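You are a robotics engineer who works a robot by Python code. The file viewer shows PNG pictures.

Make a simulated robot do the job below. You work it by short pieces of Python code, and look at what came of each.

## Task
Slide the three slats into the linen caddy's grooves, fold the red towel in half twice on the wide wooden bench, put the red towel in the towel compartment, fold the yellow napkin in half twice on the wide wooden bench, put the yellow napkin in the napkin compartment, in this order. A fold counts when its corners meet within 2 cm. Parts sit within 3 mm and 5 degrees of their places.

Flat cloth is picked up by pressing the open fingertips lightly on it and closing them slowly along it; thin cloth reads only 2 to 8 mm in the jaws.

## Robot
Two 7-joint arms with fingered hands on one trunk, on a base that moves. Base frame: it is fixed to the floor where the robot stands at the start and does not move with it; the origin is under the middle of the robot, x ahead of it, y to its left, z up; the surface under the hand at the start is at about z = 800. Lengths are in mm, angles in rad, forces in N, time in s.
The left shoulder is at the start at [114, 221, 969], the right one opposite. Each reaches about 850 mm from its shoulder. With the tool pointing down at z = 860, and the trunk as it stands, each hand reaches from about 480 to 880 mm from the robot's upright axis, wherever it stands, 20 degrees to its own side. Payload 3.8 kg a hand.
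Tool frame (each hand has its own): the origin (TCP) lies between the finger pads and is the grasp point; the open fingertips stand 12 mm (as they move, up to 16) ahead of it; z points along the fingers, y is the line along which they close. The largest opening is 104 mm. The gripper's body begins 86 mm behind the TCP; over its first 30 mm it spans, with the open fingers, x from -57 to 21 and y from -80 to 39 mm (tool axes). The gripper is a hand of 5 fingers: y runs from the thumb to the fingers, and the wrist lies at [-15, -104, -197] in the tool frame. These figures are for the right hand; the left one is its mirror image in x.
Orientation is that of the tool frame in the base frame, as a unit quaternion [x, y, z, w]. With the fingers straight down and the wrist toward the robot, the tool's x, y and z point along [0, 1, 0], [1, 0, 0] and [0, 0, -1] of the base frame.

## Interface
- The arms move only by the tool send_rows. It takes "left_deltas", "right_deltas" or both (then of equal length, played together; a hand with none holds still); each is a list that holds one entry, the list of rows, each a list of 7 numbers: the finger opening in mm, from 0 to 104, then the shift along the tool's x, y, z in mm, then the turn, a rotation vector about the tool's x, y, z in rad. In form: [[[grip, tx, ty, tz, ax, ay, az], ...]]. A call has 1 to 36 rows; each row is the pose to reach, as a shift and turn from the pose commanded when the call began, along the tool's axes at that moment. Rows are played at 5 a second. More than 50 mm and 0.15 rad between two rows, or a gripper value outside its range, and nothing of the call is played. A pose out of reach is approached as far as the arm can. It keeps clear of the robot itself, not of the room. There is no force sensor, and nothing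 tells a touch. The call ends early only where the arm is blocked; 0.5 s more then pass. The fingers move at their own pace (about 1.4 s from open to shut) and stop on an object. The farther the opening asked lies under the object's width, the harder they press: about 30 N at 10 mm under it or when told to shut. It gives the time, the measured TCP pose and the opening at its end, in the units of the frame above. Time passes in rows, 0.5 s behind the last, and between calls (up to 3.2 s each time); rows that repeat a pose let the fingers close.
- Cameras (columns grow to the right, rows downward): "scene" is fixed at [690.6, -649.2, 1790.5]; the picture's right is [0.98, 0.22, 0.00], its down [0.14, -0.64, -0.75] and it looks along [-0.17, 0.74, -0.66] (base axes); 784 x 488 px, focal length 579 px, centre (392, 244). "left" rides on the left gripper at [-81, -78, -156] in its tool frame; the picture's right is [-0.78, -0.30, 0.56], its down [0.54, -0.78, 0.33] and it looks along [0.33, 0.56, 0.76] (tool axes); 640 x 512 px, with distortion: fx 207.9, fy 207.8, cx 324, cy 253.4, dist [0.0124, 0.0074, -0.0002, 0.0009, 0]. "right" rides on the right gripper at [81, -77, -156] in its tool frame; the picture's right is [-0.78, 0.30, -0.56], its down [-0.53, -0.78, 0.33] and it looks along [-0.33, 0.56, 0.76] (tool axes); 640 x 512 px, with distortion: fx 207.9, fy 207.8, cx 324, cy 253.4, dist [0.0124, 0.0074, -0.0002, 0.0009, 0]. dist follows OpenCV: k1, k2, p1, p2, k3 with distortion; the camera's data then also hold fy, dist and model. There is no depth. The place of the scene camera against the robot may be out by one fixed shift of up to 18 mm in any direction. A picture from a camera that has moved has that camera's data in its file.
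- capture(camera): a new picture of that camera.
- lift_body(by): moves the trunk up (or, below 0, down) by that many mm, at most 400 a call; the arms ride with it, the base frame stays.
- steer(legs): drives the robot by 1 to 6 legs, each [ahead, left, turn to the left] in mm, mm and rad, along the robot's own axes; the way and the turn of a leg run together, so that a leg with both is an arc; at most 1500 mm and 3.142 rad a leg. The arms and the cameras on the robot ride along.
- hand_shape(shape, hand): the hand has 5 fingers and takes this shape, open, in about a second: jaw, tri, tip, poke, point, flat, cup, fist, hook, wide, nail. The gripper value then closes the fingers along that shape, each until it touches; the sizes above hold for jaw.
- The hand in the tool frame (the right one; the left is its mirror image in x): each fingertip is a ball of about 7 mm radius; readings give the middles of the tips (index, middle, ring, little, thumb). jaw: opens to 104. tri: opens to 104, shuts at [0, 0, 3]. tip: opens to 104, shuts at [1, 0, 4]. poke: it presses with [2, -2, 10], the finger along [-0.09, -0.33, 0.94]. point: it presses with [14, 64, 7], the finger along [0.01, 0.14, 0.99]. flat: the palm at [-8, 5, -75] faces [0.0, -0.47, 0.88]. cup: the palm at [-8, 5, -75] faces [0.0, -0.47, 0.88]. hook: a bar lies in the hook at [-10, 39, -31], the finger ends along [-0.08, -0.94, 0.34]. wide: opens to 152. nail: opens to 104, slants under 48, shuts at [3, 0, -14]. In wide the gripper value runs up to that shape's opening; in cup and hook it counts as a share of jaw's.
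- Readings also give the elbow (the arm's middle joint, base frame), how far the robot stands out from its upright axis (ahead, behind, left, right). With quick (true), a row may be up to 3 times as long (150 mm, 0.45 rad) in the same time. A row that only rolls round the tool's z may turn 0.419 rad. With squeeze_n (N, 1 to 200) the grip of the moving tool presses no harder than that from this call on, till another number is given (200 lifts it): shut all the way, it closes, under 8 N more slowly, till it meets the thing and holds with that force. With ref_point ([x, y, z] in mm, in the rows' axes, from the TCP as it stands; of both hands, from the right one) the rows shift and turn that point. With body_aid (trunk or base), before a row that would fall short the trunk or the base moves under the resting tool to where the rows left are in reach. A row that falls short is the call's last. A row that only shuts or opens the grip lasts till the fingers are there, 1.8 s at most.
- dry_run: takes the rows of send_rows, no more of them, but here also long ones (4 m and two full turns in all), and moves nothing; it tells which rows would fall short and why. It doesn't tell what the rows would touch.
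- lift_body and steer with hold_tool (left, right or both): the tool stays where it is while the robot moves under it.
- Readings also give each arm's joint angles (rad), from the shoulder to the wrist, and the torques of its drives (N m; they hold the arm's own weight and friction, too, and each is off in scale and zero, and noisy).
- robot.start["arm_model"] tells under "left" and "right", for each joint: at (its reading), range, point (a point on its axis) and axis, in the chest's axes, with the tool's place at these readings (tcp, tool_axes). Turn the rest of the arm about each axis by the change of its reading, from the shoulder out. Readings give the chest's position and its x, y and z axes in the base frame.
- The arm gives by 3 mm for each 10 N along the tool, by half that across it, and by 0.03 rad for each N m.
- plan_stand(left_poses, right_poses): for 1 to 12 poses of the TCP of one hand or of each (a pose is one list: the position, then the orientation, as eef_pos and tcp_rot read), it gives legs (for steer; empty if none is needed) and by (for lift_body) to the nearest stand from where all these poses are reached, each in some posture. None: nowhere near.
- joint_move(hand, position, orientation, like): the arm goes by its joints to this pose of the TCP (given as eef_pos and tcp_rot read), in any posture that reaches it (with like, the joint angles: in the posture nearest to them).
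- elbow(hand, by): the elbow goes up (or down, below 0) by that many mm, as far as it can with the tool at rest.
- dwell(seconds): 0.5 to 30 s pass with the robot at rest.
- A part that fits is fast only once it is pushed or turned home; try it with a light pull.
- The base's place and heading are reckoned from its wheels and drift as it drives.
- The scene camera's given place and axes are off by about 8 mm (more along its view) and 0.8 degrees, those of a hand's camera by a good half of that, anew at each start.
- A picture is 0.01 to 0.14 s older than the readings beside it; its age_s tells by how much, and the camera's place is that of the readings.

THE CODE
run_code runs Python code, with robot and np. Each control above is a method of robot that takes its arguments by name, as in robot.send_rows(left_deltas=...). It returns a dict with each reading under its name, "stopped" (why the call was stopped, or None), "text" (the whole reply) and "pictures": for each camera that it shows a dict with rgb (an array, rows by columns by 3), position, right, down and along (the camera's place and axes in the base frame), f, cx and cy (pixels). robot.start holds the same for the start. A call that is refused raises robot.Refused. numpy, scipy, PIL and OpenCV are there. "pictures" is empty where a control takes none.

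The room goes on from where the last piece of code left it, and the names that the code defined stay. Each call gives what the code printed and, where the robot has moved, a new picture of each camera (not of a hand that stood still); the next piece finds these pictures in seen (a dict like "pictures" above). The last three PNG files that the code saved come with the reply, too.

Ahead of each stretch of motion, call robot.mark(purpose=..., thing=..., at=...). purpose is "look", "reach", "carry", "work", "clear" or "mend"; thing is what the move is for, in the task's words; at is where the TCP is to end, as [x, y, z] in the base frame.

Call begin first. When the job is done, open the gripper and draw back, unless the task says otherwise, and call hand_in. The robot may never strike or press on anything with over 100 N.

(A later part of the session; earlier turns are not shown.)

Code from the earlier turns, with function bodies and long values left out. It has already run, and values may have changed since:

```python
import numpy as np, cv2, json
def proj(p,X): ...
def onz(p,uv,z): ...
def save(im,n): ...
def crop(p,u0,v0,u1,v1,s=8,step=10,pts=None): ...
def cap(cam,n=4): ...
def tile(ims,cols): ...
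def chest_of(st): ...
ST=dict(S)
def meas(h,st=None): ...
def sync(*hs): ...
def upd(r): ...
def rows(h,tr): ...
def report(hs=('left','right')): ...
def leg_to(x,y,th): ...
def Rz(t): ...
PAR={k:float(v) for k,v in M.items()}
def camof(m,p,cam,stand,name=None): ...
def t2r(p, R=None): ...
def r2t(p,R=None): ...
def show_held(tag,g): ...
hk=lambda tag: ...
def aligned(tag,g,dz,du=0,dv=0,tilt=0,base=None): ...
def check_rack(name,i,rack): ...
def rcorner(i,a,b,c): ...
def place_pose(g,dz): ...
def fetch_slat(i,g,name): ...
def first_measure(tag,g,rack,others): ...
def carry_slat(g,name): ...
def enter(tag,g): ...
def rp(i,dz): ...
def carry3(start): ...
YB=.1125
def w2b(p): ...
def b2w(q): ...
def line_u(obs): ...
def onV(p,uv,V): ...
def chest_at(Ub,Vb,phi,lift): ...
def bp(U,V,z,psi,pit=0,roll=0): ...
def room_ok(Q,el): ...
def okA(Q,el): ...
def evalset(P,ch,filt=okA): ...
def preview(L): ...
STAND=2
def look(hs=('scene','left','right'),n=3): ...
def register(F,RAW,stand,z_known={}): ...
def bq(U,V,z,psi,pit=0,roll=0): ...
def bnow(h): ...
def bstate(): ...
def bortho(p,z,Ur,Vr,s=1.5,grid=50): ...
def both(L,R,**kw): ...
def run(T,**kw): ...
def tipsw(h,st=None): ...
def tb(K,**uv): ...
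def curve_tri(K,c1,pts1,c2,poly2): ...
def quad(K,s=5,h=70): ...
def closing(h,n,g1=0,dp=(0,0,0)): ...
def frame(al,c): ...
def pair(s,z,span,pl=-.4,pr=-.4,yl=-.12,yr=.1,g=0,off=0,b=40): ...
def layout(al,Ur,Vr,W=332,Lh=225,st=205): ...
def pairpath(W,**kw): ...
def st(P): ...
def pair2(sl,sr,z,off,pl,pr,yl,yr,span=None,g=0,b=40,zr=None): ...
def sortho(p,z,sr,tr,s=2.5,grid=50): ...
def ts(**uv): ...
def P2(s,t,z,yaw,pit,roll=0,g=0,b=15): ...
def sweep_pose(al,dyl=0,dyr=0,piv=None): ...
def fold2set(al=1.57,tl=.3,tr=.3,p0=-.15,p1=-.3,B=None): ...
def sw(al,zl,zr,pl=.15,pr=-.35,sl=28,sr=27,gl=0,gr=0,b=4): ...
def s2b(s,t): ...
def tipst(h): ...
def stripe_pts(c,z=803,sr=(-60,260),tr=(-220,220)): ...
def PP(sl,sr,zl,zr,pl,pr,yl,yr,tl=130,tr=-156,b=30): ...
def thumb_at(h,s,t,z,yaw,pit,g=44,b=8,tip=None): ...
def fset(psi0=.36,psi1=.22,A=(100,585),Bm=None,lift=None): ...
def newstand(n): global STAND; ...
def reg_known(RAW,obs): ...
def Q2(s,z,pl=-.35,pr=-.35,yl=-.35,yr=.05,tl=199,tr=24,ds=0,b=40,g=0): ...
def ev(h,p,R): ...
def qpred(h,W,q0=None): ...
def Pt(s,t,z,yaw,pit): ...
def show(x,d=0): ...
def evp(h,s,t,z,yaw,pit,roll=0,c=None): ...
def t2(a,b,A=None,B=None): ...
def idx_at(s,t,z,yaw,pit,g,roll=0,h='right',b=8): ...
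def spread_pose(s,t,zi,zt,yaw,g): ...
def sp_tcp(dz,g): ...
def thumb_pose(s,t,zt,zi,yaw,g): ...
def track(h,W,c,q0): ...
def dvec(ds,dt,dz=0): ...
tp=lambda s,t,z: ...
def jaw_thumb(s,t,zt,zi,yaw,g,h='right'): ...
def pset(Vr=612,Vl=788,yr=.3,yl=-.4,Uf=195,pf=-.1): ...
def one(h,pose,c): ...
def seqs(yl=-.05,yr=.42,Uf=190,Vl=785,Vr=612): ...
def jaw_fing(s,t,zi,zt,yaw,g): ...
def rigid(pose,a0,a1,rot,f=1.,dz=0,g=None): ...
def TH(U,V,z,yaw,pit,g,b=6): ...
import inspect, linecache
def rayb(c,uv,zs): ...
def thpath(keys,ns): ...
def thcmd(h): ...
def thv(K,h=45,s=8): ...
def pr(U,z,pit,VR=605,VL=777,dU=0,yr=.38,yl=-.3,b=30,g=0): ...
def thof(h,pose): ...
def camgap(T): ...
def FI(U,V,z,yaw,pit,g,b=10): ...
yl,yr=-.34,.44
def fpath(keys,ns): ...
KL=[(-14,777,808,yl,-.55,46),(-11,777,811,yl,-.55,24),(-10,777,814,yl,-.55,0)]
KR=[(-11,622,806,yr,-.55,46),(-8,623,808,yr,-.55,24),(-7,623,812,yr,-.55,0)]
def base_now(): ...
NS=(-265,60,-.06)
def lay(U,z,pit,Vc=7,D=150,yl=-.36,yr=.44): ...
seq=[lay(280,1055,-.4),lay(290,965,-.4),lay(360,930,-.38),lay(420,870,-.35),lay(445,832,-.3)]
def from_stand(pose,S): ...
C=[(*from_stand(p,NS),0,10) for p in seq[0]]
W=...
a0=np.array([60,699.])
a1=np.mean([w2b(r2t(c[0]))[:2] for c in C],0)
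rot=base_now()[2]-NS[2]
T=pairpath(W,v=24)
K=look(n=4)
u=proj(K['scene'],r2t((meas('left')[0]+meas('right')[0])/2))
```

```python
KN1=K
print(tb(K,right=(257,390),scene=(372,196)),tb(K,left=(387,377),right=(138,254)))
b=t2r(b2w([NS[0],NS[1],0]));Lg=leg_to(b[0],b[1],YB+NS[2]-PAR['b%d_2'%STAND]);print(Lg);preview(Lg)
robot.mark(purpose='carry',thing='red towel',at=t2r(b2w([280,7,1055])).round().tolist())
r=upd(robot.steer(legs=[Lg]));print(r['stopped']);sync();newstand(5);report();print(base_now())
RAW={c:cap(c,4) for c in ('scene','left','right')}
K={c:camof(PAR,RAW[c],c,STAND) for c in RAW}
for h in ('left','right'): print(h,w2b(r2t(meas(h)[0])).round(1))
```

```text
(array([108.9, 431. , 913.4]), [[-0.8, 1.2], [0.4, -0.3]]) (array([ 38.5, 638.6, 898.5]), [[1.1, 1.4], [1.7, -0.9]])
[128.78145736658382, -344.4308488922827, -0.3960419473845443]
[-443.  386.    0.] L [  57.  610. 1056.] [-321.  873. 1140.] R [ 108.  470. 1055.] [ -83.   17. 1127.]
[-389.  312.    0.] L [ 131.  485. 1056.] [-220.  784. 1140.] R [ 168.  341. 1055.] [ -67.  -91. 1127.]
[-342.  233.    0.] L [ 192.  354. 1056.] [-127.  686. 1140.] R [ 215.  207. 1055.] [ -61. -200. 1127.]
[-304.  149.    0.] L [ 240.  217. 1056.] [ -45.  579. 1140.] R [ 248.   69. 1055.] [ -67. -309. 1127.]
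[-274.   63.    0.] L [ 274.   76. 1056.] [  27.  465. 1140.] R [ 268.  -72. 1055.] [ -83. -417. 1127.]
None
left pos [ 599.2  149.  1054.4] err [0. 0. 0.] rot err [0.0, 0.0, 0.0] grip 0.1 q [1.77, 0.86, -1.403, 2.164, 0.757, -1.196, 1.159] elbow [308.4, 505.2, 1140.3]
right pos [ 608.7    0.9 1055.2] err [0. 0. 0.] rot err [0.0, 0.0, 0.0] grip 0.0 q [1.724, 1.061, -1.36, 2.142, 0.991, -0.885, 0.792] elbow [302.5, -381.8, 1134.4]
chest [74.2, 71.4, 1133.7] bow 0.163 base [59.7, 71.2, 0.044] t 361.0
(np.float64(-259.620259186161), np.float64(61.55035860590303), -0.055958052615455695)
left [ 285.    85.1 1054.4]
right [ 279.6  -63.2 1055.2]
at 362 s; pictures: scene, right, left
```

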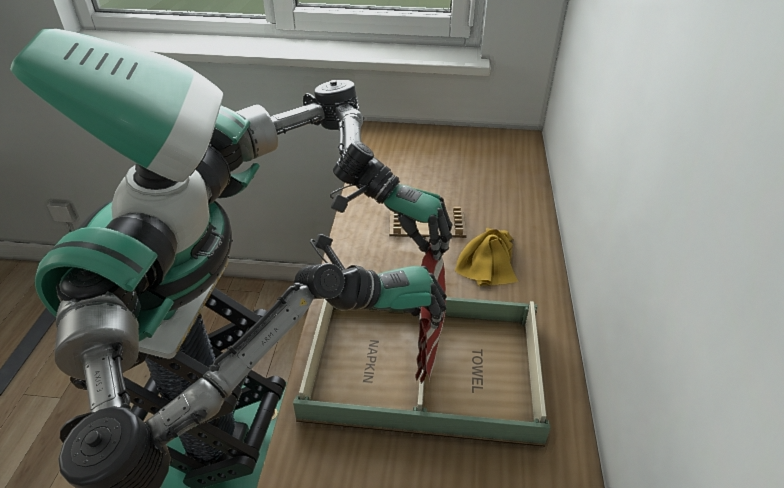

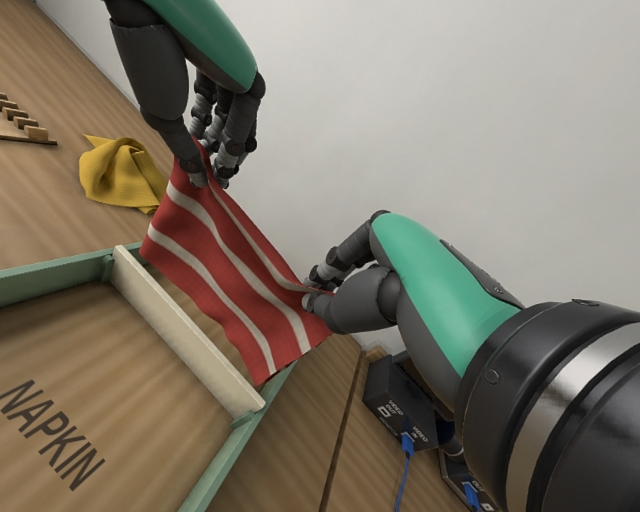

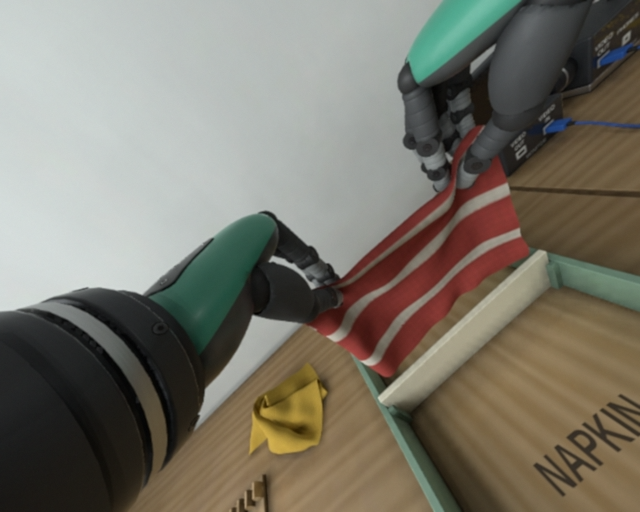

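```python
save(tile([crop(K['left'],365,380,415,430,12,10),crop(K['right'],95,230,145,280,12,10),crop(K['left'],520,235,570,285,12,10),crop(K['right'],230,385,280,435,12,10)],2),'t.png')
save(np.hstack([crop(K['scene'],405,365,445,425,14,5),crop(K['scene'],510,290,550,350,14,5),crop(K['scene'],520,385,560,445,14,5)]),'b.png')
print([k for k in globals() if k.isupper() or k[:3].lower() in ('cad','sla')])
```

```text
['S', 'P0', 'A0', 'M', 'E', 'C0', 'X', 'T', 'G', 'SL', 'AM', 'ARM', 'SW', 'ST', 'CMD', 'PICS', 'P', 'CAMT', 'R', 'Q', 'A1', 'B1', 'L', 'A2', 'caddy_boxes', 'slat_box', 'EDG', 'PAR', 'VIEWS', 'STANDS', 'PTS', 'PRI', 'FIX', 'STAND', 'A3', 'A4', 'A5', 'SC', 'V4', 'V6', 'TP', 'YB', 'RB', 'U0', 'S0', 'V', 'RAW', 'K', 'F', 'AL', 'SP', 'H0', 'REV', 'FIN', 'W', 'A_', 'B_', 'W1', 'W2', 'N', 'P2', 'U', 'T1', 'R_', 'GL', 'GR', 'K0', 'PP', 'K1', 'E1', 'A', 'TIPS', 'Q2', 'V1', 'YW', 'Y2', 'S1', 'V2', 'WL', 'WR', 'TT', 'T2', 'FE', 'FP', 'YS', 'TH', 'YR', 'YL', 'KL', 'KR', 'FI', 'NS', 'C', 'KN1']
at 362 s; pictures: t.png, b.png
```

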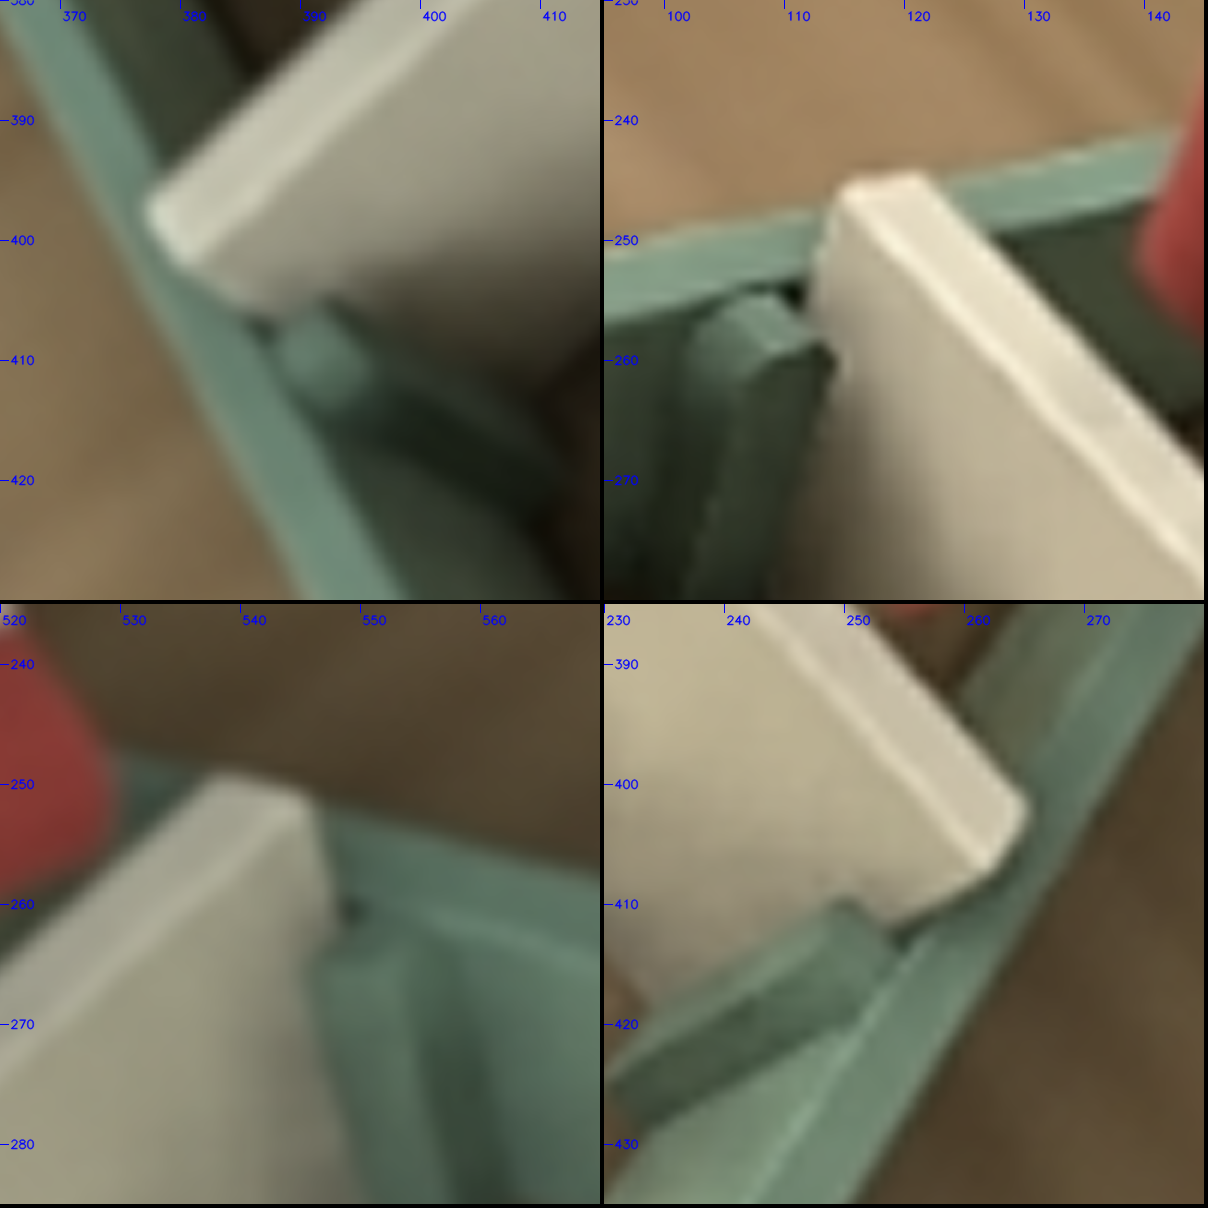

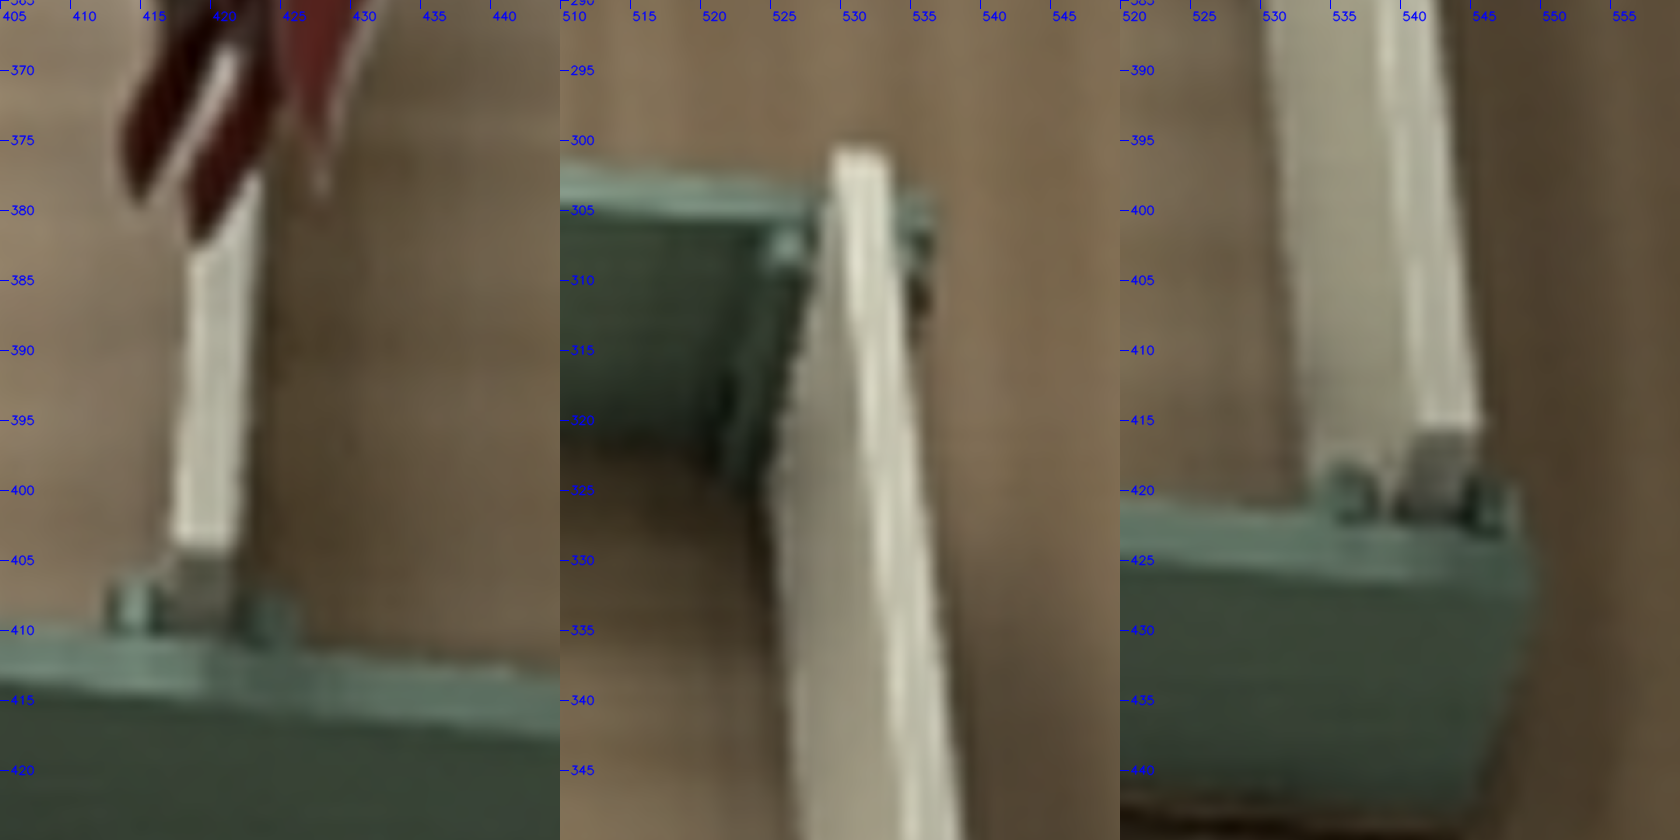

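```python
Xr=onz(K['scene'],(419.5,404.3),876);Xl=onz(KN1['scene'],(428.3,293.5),876)
print(w2b(Xr).round(1),w2b(Xl).round(1),w2b(onz(K['scene'],(531.4,300.7),876)).round(1),w2b(onz(K['scene'],(543.6,415.5),876)).round(1))
print(tb(K,left=(379,399.5),right=(118,245)),tb(K,left=(542,250),right=(263.7,404.3)))
reg_known(RAW,[(Xl,'left',(379,399.5)),(Xl,'right',(118,245)),(Xr,'left',(542,250)),(Xr,'right',(263.7,404.3))])
K={c:camof(PAR,RAW[c],c,STAND) for c in RAW};KN2=K
print(tb(K,left=(379,399.5),right=(118,245)),tb(K,left=(542,250),right=(263.7,404.3)))
for h in ('left','right'): print(h,w2b(r2t(meas(h)[0])).round(1))
print('hem',tb(K,right=(256,386),scene=(415,380),left=(529,254)),'spine',tb(K,left=(387,377),right=(139,253)))
print('crest ends',tb(K,left=(478,126),scene=(437,319)))
save(crop(K['scene'],395,235,475,400,7,10),'b.png')
```

```text
[ 269.  -131.2  876. ] [267.9 145.  876. ] [486.8 148.1 876. ] [ 488.4 -129.9  876. ]
(array([273.7, 147. , 881.6]), [[0.6, 0.9], [1.0, -0.4]]) (array([ 279.5, -125.8,  877.7]), [[1.3, 0.7], [0.8, -1.0]])
drift [ 8.79 -1.52  0.01] [-0.63 -1.68  0.  ] res [ 0.1  1.6  1.3  0.2  0.9  0.9  0.9 -1. ]
(array([265.2, 142.2, 881.6]), [[0.6, 0.9], [1.0, -0.4]]) (array([ 268.1, -130.7,  877.7]), [[1.3, 0.7], [0.8, -1.0]])
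left [ 275.8   80.2 1054.4]
right [ 268.9  -68.1 1055.2]
hem (array([ 258.2, -102.8,  908. ]), [[0.3, -0.7], [0.2, -0.1], [1.4, 0.3]]) spine (array([268.6, 113.7, 897.6]), [[1.0, 1.3], [1.5, -0.8]])
crest ends (array([ 282. , -104.8, 1070. ]), [[-12.0, 1.1], [-4.2, 3.0]])
at 362 s; pictures: b.png
```

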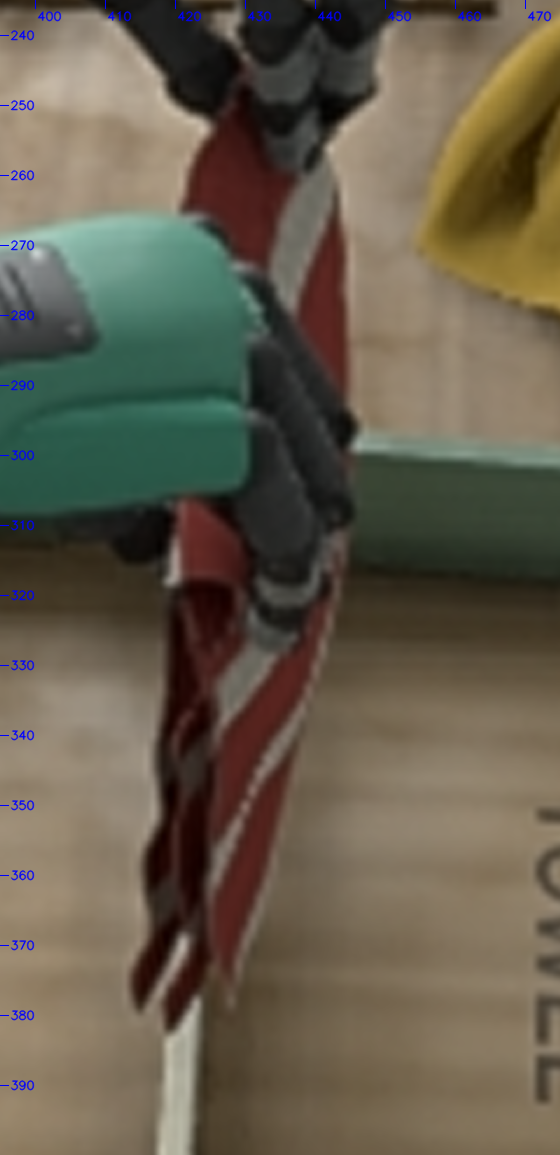

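```python
robot.mark(purpose='carry',thing='red towel',at=t2r(b2w([431,7,831])).round().tolist())
def lw(U,z,pit,b=15,Vc=8,D=148.5): return (P2(U,Vc+D/2,z,-.36,pit,0,0,b),P2(U,Vc-D/2,z,.44,pit,0,0,b))
W=[lw(297,1040,-.4),lw(299,963,-.4,8),lw(345,944,-.39),lw(378,914,-.37),lw(404,881,-.34),lw(420,853,-.31)]
T=pairpath(W,v=18)
print(len(T['left']),camgap(T))
run(T)
K=look(n=4)
save(crop(K['scene'],405,260,555,430,7,10),'b.png')
save(np.hstack([sortho(K[c],812,(250,500),(-150,160),2.6,20) for c in ('left','right')]),'a.png')
```

```text
18 93.53406058742328
left pos [742.6 166.1 854.9] err [ 0.3 -0.9  1.9] rot err [-0.002, 0.006, 0.001] grip 0.1 q [1.499, 0.581, -1.578, 1.436, 0.627, -0.698, 0.998] elbow [351.7, 439.8, 1067.9]
right pos [758.4  20.  854.5] err [-0.3  0.6  1.5] rot err [0.001, -0.004, -0.003] grip 0.0 q [1.499, 0.609, -1.564, 1.326, 1.012, -0.49, 0.489] elbow [378.2, -280.3, 1067.2]
chest [74.3, 70.9, 1133.8] bow 0.163 base [59.6, 71.4, 0.044] t 365.7
at 366 s; pictures: scene, right, left, b.png, a.png
```

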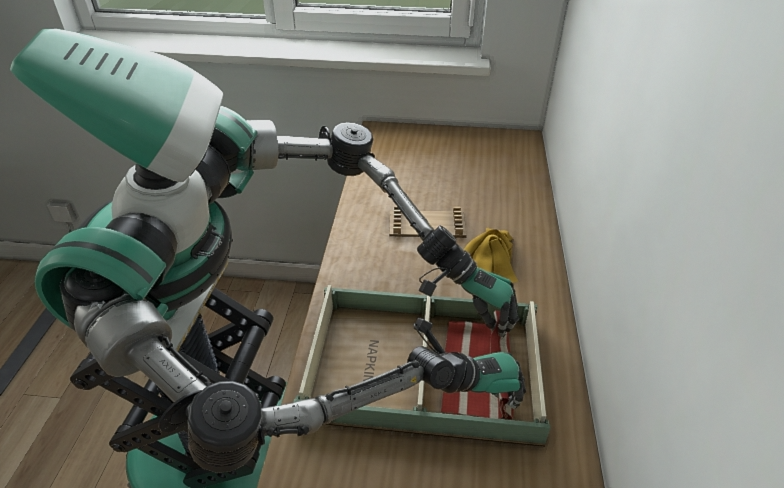

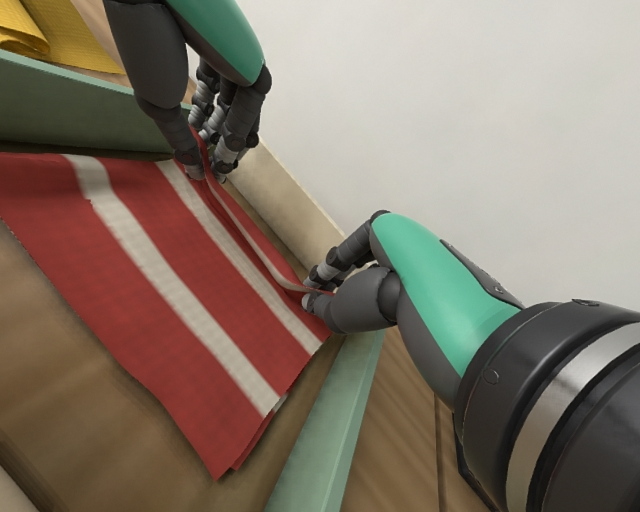

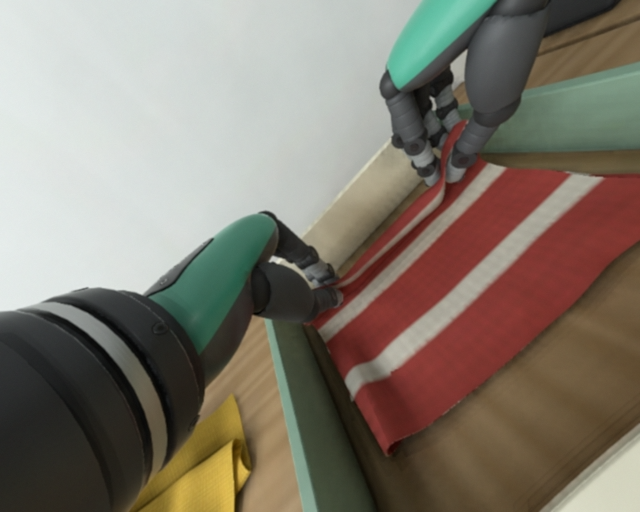

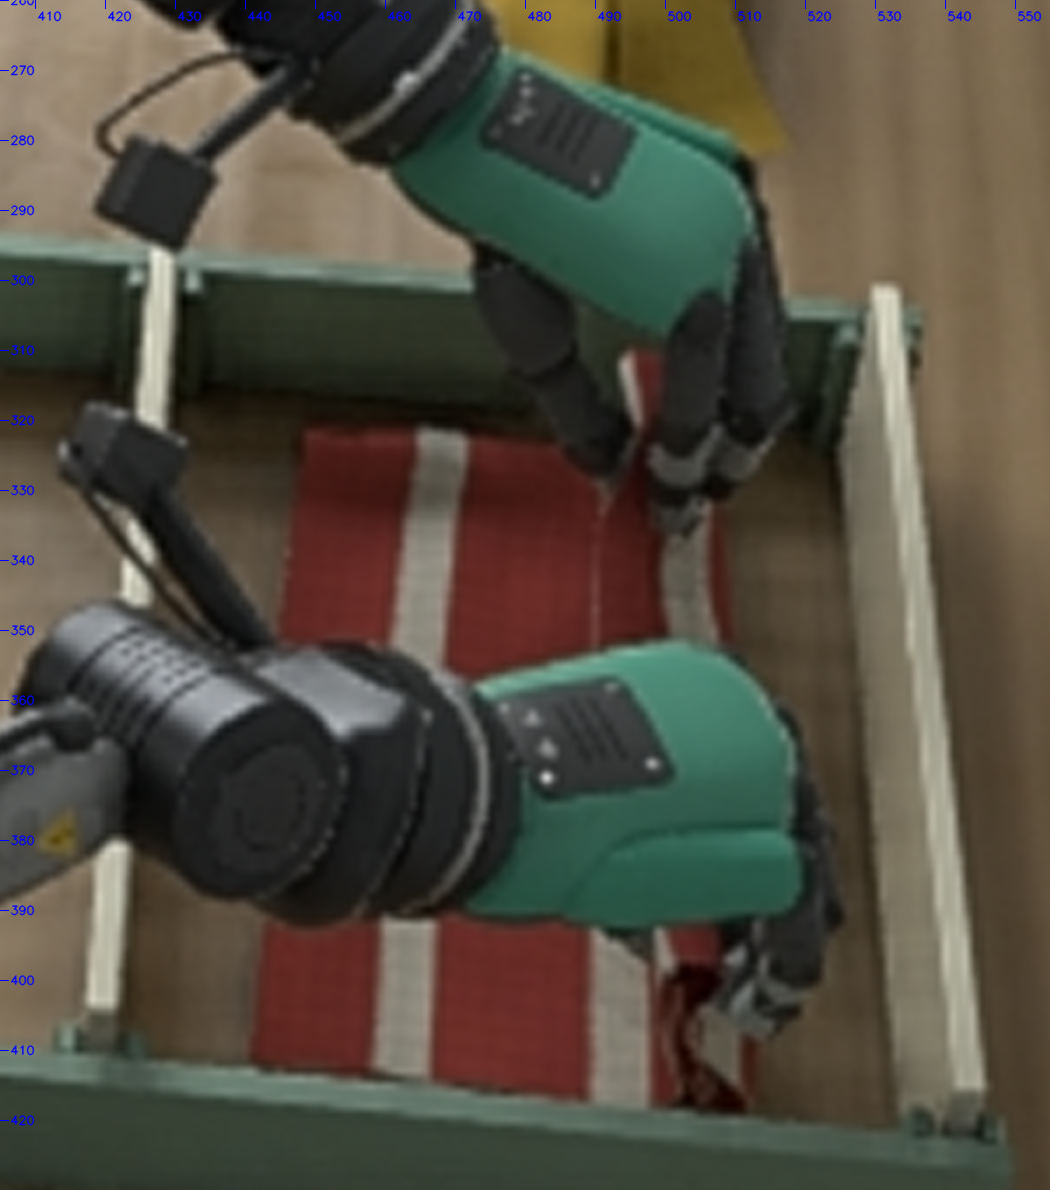

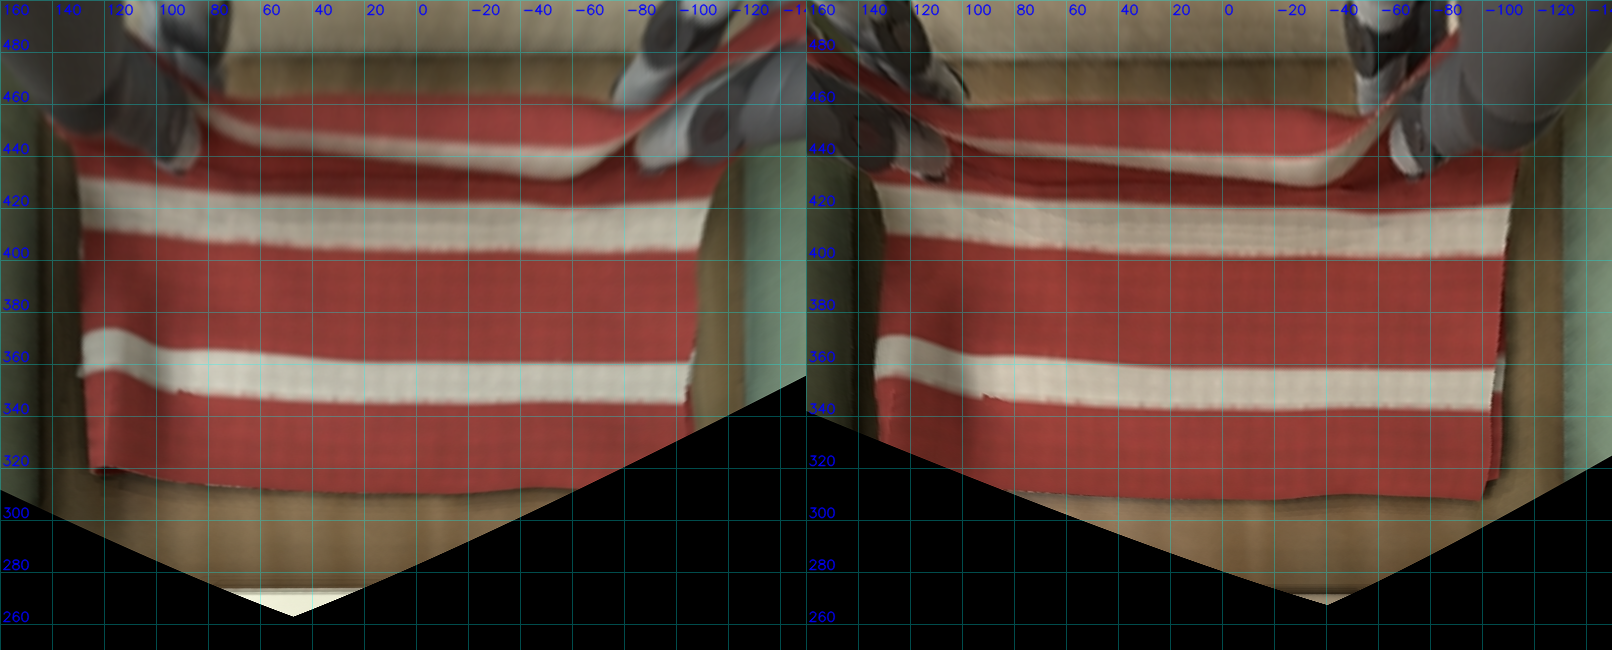

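```python
K=look(n=10)
def gam(im,g=.55): return (255*(im/255.)**g).astype(np.uint8)
save(gam(np.hstack([crop(K['right'],195,380,305,490,8,10),crop(K['left'],340,380,420,490,8,10)])),'t.png')
save(gam(crop(K['right'],250,310,350,420,10,10)),'a.png')
print(w2b(K['right']['position']),w2b(K['left']['position']))
```

```text
[279.89 -47.49 977.37] [274.66  53.21 979.36]
at 366 s; pictures: t.png, a.png
```

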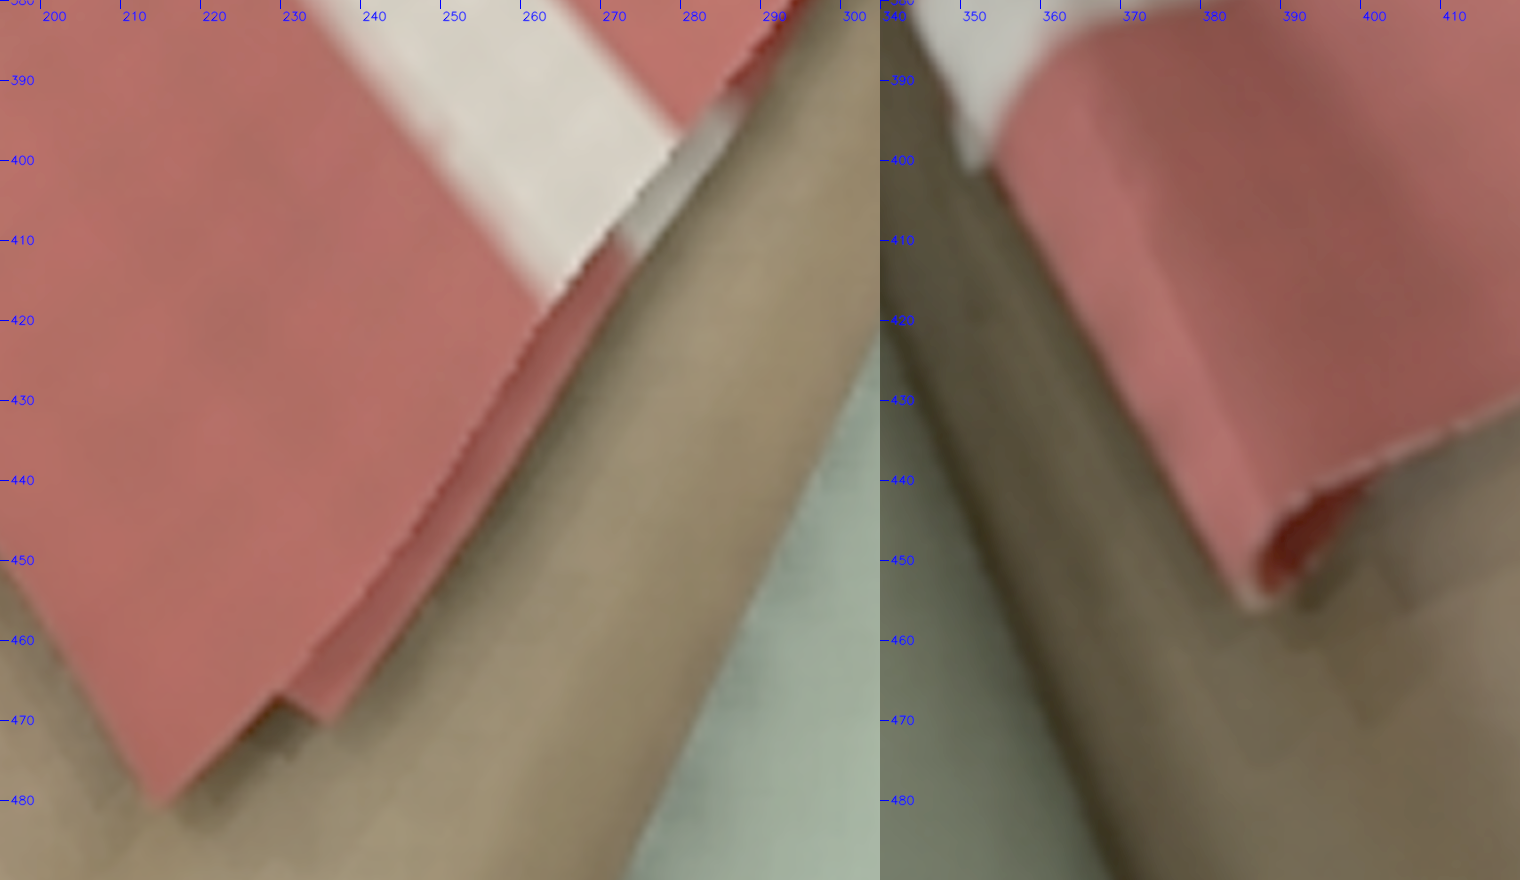

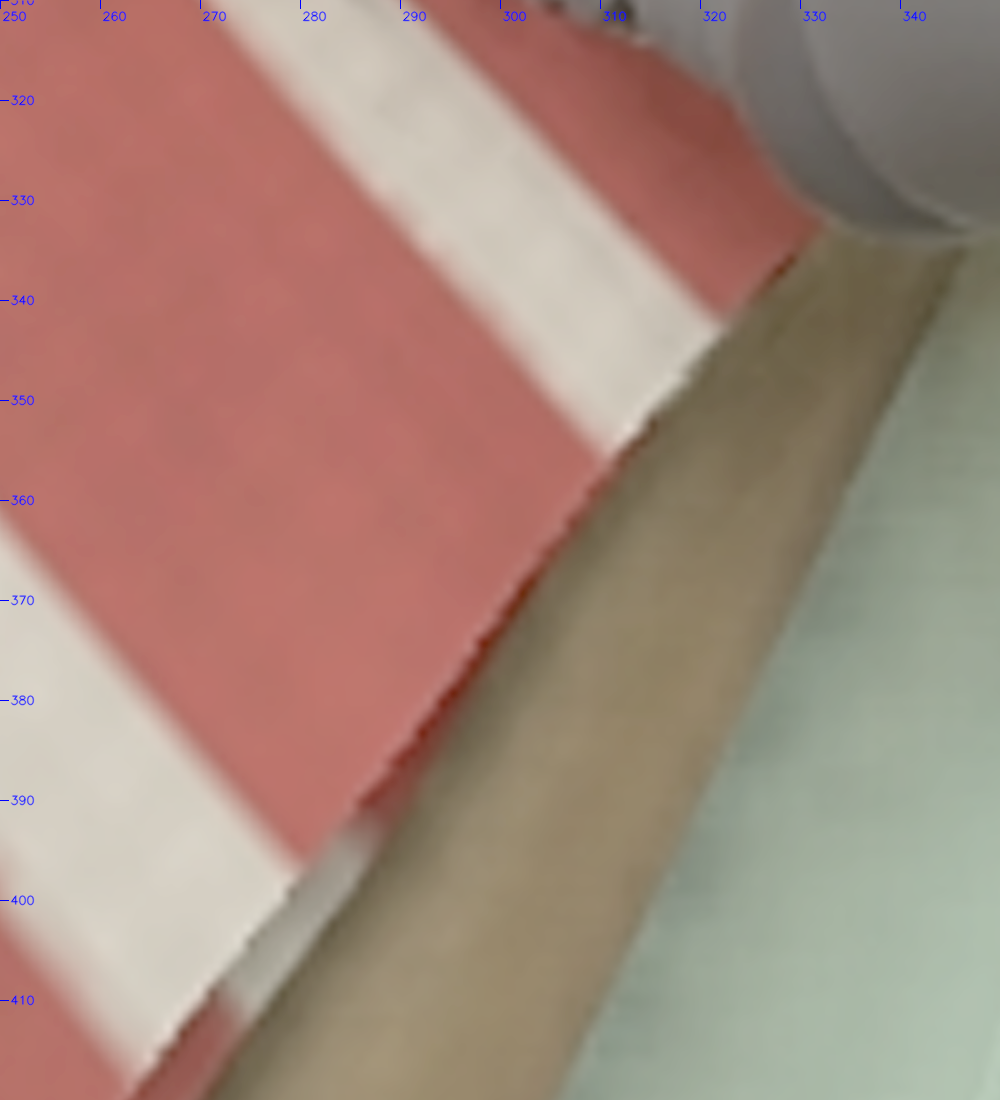

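```python
K=look(n=16)
save(gam(crop(K['scene'],478,385,530,427,24,5),.5),'t.png')
save(gam(crop(K['scene'],478,300,530,355,20,5),.5),'a.png')
for h in ('left','right'): print(h,w2b(tipsw(h)).round(1).tolist())
```

```text
left [[424.5, 72.9, 851.5], [427.9, 84.6, 852.1], [430.5, 107.6, 854.6], [433.3, 122.2, 866.0], [411.8, 83.4, 848.0]]
right [[421.3, -57.1, 852.3], [429.8, -70.7, 851.4], [431.4, -90.4, 854.0], [436.6, -105.2, 866.4], [411.3, -68.6, 848.6]]
at 366 s; pictures: t.png, a.png
```

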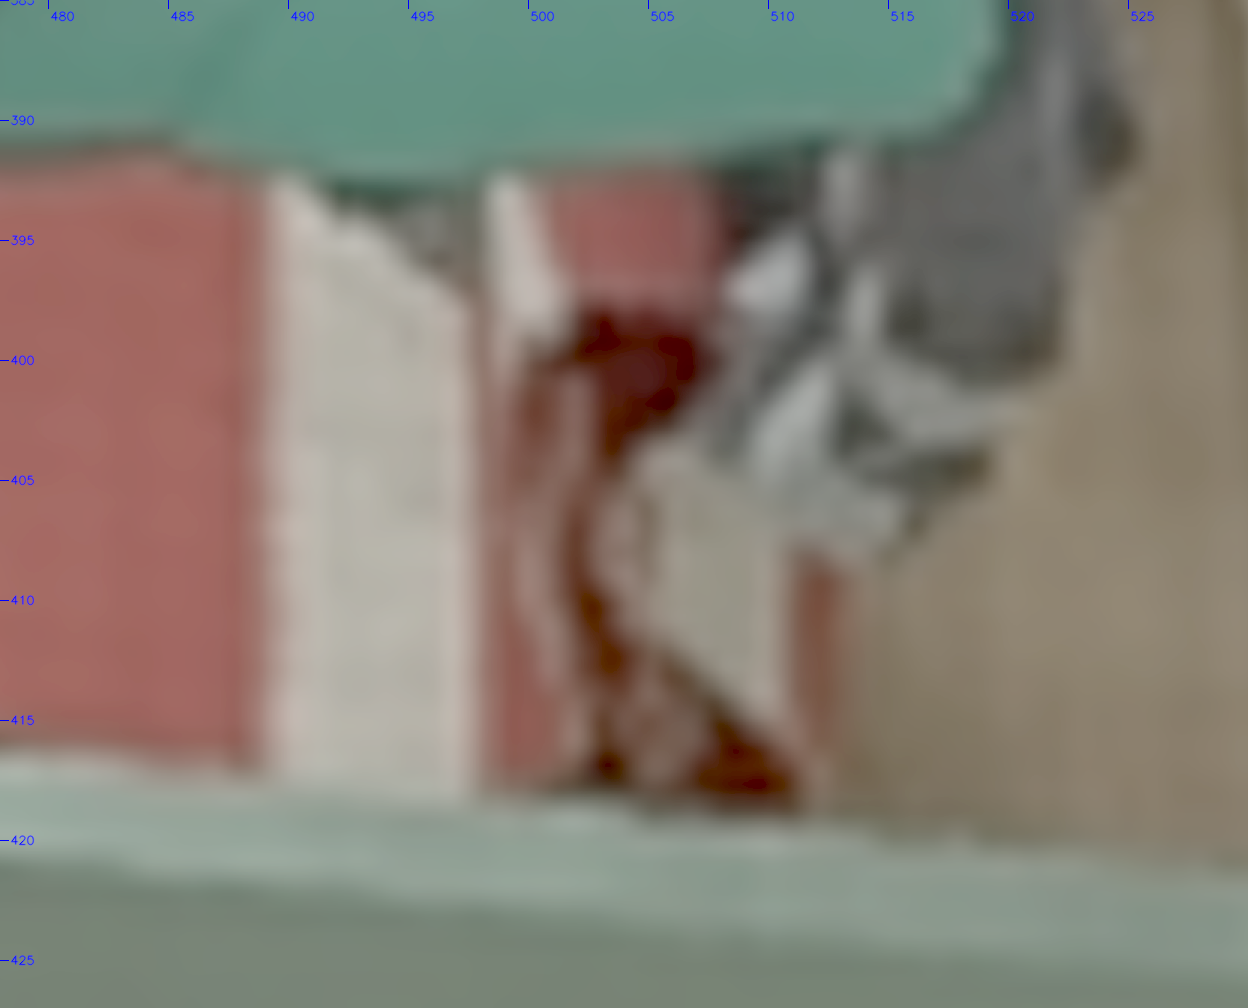

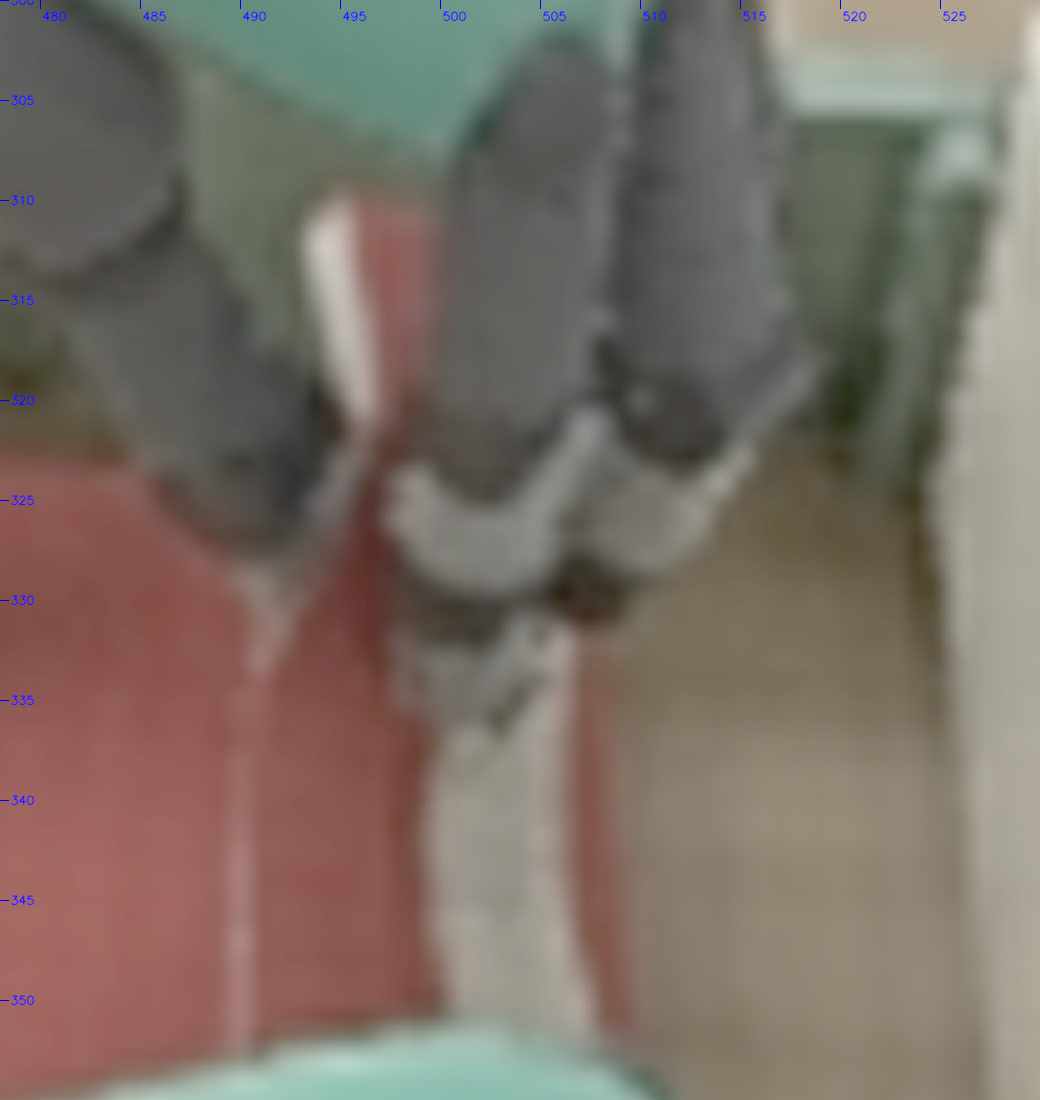

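```python
zs=(860,845,830,815)
for nm,uv in [('crest hem L',(499,399)),('crest hem R',(507,398)),('neck',(503,407)),('S2 top',(505,412)),('S2 bot',(510.5,416.5)),('apex',(512.5,418)),('S4 far',(497.5,418)),('S4 near',(489,417)),('mid crest',(490,343)),('mid S2 top',(499,343)),('mid S2 bot',(506,343)),('mid apex',(509.5,343))]:
    print(nm,uv,rayb('scene',uv,zs))
print('S3 mid',rayb('right',(245,235),zs),rayb('left',(400,238),zs))
print(tb(K,right=(214,481),scene=(441,414))) 
```

```text
crest hem L (499, 399) [[413.0, -93.0, 860.0], [416.0, -83.0, 845.0], [418.0, -73.0, 830.0], [420.0, -62.0, 815.0]]
crest hem R (507, 398) [[428.0, -90.0, 860.0], [431.0, -79.0, 845.0], [433.0, -69.0, 830.0], [435.0, -58.0, 815.0]]
neck (503, 407) [[420.0, -110.0, 860.0], [422.0, -100.0, 845.0], [425.0, -90.0, 830.0], [427.0, -79.0, 815.0]]
S2 top (505, 412) [[423.0, -120.0, 860.0], [426.0, -110.0, 845.0], [428.0, -100.0, 830.0], [430.0, -90.0, 815.0]]
S2 bot (510.5, 416.5) [[433.0, -128.0, 860.0], [435.0, -118.0, 845.0], [438.0, -108.0, 830.0], [440.0, -99.0, 815.0]]
apex (512.5, 418) [[436.0, -131.0, 860.0], [439.0, -121.0, 845.0], [441.0, -111.0, 830.0], [444.0, -101.0, 815.0]]
S4 far (497.5, 418) [[410.0, -134.0, 860.0], [412.0, -124.0, 845.0], [414.0, -114.0, 830.0], [416.0, -105.0, 815.0]]
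S4 near (489, 417) [[394.0, -133.0, 860.0], [396.0, -123.0, 845.0], [398.0, -114.0, 830.0], [400.0, -104.0, 815.0]]
mid crest (490, 343) [[399.0, 37.0, 860.0], [401.0, 49.0, 845.0], [403.0, 62.0, 830.0], [405.0, 74.0, 815.0]]
mid S2 top (499, 343) [[417.0, 39.0, 860.0], [420.0, 51.0, 845.0], [422.0, 64.0, 830.0], [424.0, 76.0, 815.0]]
mid S2 bot (506, 343) [[431.0, 40.0, 860.0], [434.0, 53.0, 845.0], [436.0, 65.0, 830.0], [439.0, 78.0, 815.0]]
mid apex (509.5, 343) [[438.0, 41.0, 860.0], [441.0, 54.0, 845.0], [443.0, 66.0, 830.0], [446.0, 79.0, 815.0]]
S3 mid [[392.0, 5.0, 860.0], [406.0, 12.0, 845.0], [420.0, 18.0, 830.0], [434.0, 25.0, 815.0]] [[391.0, 12.0, 860.0], [406.0, 7.0, 845.0], [420.0, 2.0, 830.0], [435.0, -4.0, 815.0]]
(array([ 309.5, -101.1,  804.5]), [[1.3, -2.2], [-0.4, 0.0]])
at 366 s; pictures: none, as the robot has not moved
```

```python
robot.mark(purpose='mend',thing='red towel',at=t2r(b2w([512,7,1040])).round().tolist())
def lw(U,z,pit,b=15,Vc=8,D=148.5,yl=-.36,yr=.44): return (P2(U,Vc+D/2,z,yl,pit,0,0,b),P2(U,Vc-D/2,z,yr,pit,0,0,b))
W=[lw(418,950,-.38,30),lw(445,1045,-.43,30),lw(514,1042,-.45,10)]
T=pairpath(W,v=20,ramp=3)
print(len(T['left']),camgap(T))
W2=[lw(514,988,-.45,10),lw(480,968,-.45),lw(445,950,-.42),lw(415,920,-.38),lw(385,888,-.32),lw(355,868,-.26),lw(334,860,-.22,yl=-.39,yr=.46)]
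T2=pairpath(W+W2,v=30)
print(robot.dry_run(**{h+'_deltas':[rows(h,T2[h])] for h in T2})['text'][:300],camgap(T2))
for h in T2:
    for q,e in qpred(h,T2[h][::3]+T2[h][-1:]): print(q,e)
```

```text
16 93.76400610752619
every row is in reach
left fingertips at the last pose, as now bent (base frame): [[660.0, 150.0, 857.0], [664.0, 162.0, 857.0], [664.0, 185.0, 861.0], [668.0, 200.0, 873.0], [648.0, 160.0, 855.0]]
right fingertips at the last pose, as now bent (base frame): [[674.0, 18.0, 857.0], [683.0, 6.0, 857.0 89.84608667916777
[ 1.53  0.58 -1.6   1.44  0.63 -0.69  1.02] [  62.  397. 1074.]
[ 1.63  0.64 -1.55  1.55  0.71 -0.78  0.98] [  59.  412. 1103.]
[ 1.74  0.61 -1.49  1.48  0.86 -0.82  0.84] [  64.  404. 1133.]
[ 1.74  0.41 -1.46  1.06  1.   -0.67  0.58] [  84.  350. 1132.]
[ 1.58  0.53 -1.42  1.32  0.73 -0.69  0.81] [  70.  384. 1091.]
[ 1.48  0.65 -1.44  1.59  0.6  -0.81  0.96] [  52.  415. 1069.]
[ 1.39  0.71 -1.43  1.76  0.61 -0.93  0.98] [  38.  431. 1050.]
[ 1.39  0.72 -1.44  1.78  0.62 -0.93  0.97] [  37.  433. 1052.]
[ 1.52  0.62 -1.58  1.34  1.03 -0.49  0.49] [   9. -324. 1074.]
[ 1.64  0.68 -1.55  1.45  1.08 -0.56  0.5 ] [   3. -340. 1104.]
[ 1.73  0.64 -1.46  1.36  1.23 -0.65  0.36] [  11. -330. 1129.]
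[ 1.71  0.37 -1.38  0.86  1.48 -0.6  -0.05] [  47. -260. 1126.]
[ 1.62  0.54 -1.46  1.18  1.23 -0.5   0.26] [  24. -306. 1100.]
[ 1.53  0.71 -1.48  1.5   0.97 -0.57  0.54] [  -5. -345. 1081.]
[ 1.46  0.8  -1.5   1.69  0.9  -0.68  0.62] [ -26. -365. 1068.]
[ 1.46  0.81 -1.51  1.71  0.91 -0.69  0.62] [ -28. -368. 1070.]
at 366 s; pictures: scene
```

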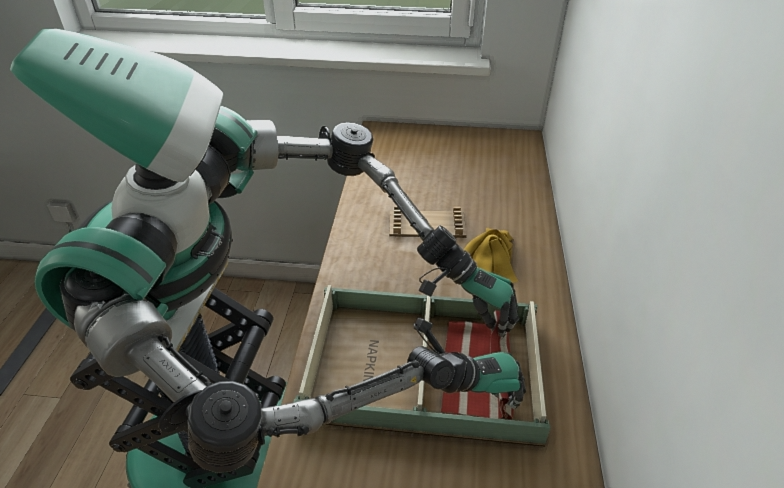

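```python
run(T)
K=look(n=4);KN3=K
save(gam(crop(K['scene'],500,230,640,420,6,10),.7),'b.png')
```

```text
left pos [ 836.3  177.5 1042.6] err [0.6 0.1 0.6] rot err [0.003, 0.006, 0.004] grip 0.1 q [1.768, 0.41, -1.466, 1.052, 1.035, -0.686, 0.567] elbow [375.9, 393.1, 1141.5]
right pos [ 851.1   30.2 1042.9] err [-1.   0.4  0.9] rot err [0.001, 0.001, 0.002] grip 0.0 q [1.731, 0.37, -1.372, 0.862, 1.473, -0.625, -0.04] elbow [409.0, -213.9, 1129.9]
chest [75.2, 70.7, 1132.3] bow 0.164 base [59.6, 71.4, 0.044] t 369.4
at 370 s; pictures: scene, right, left, b.png
```

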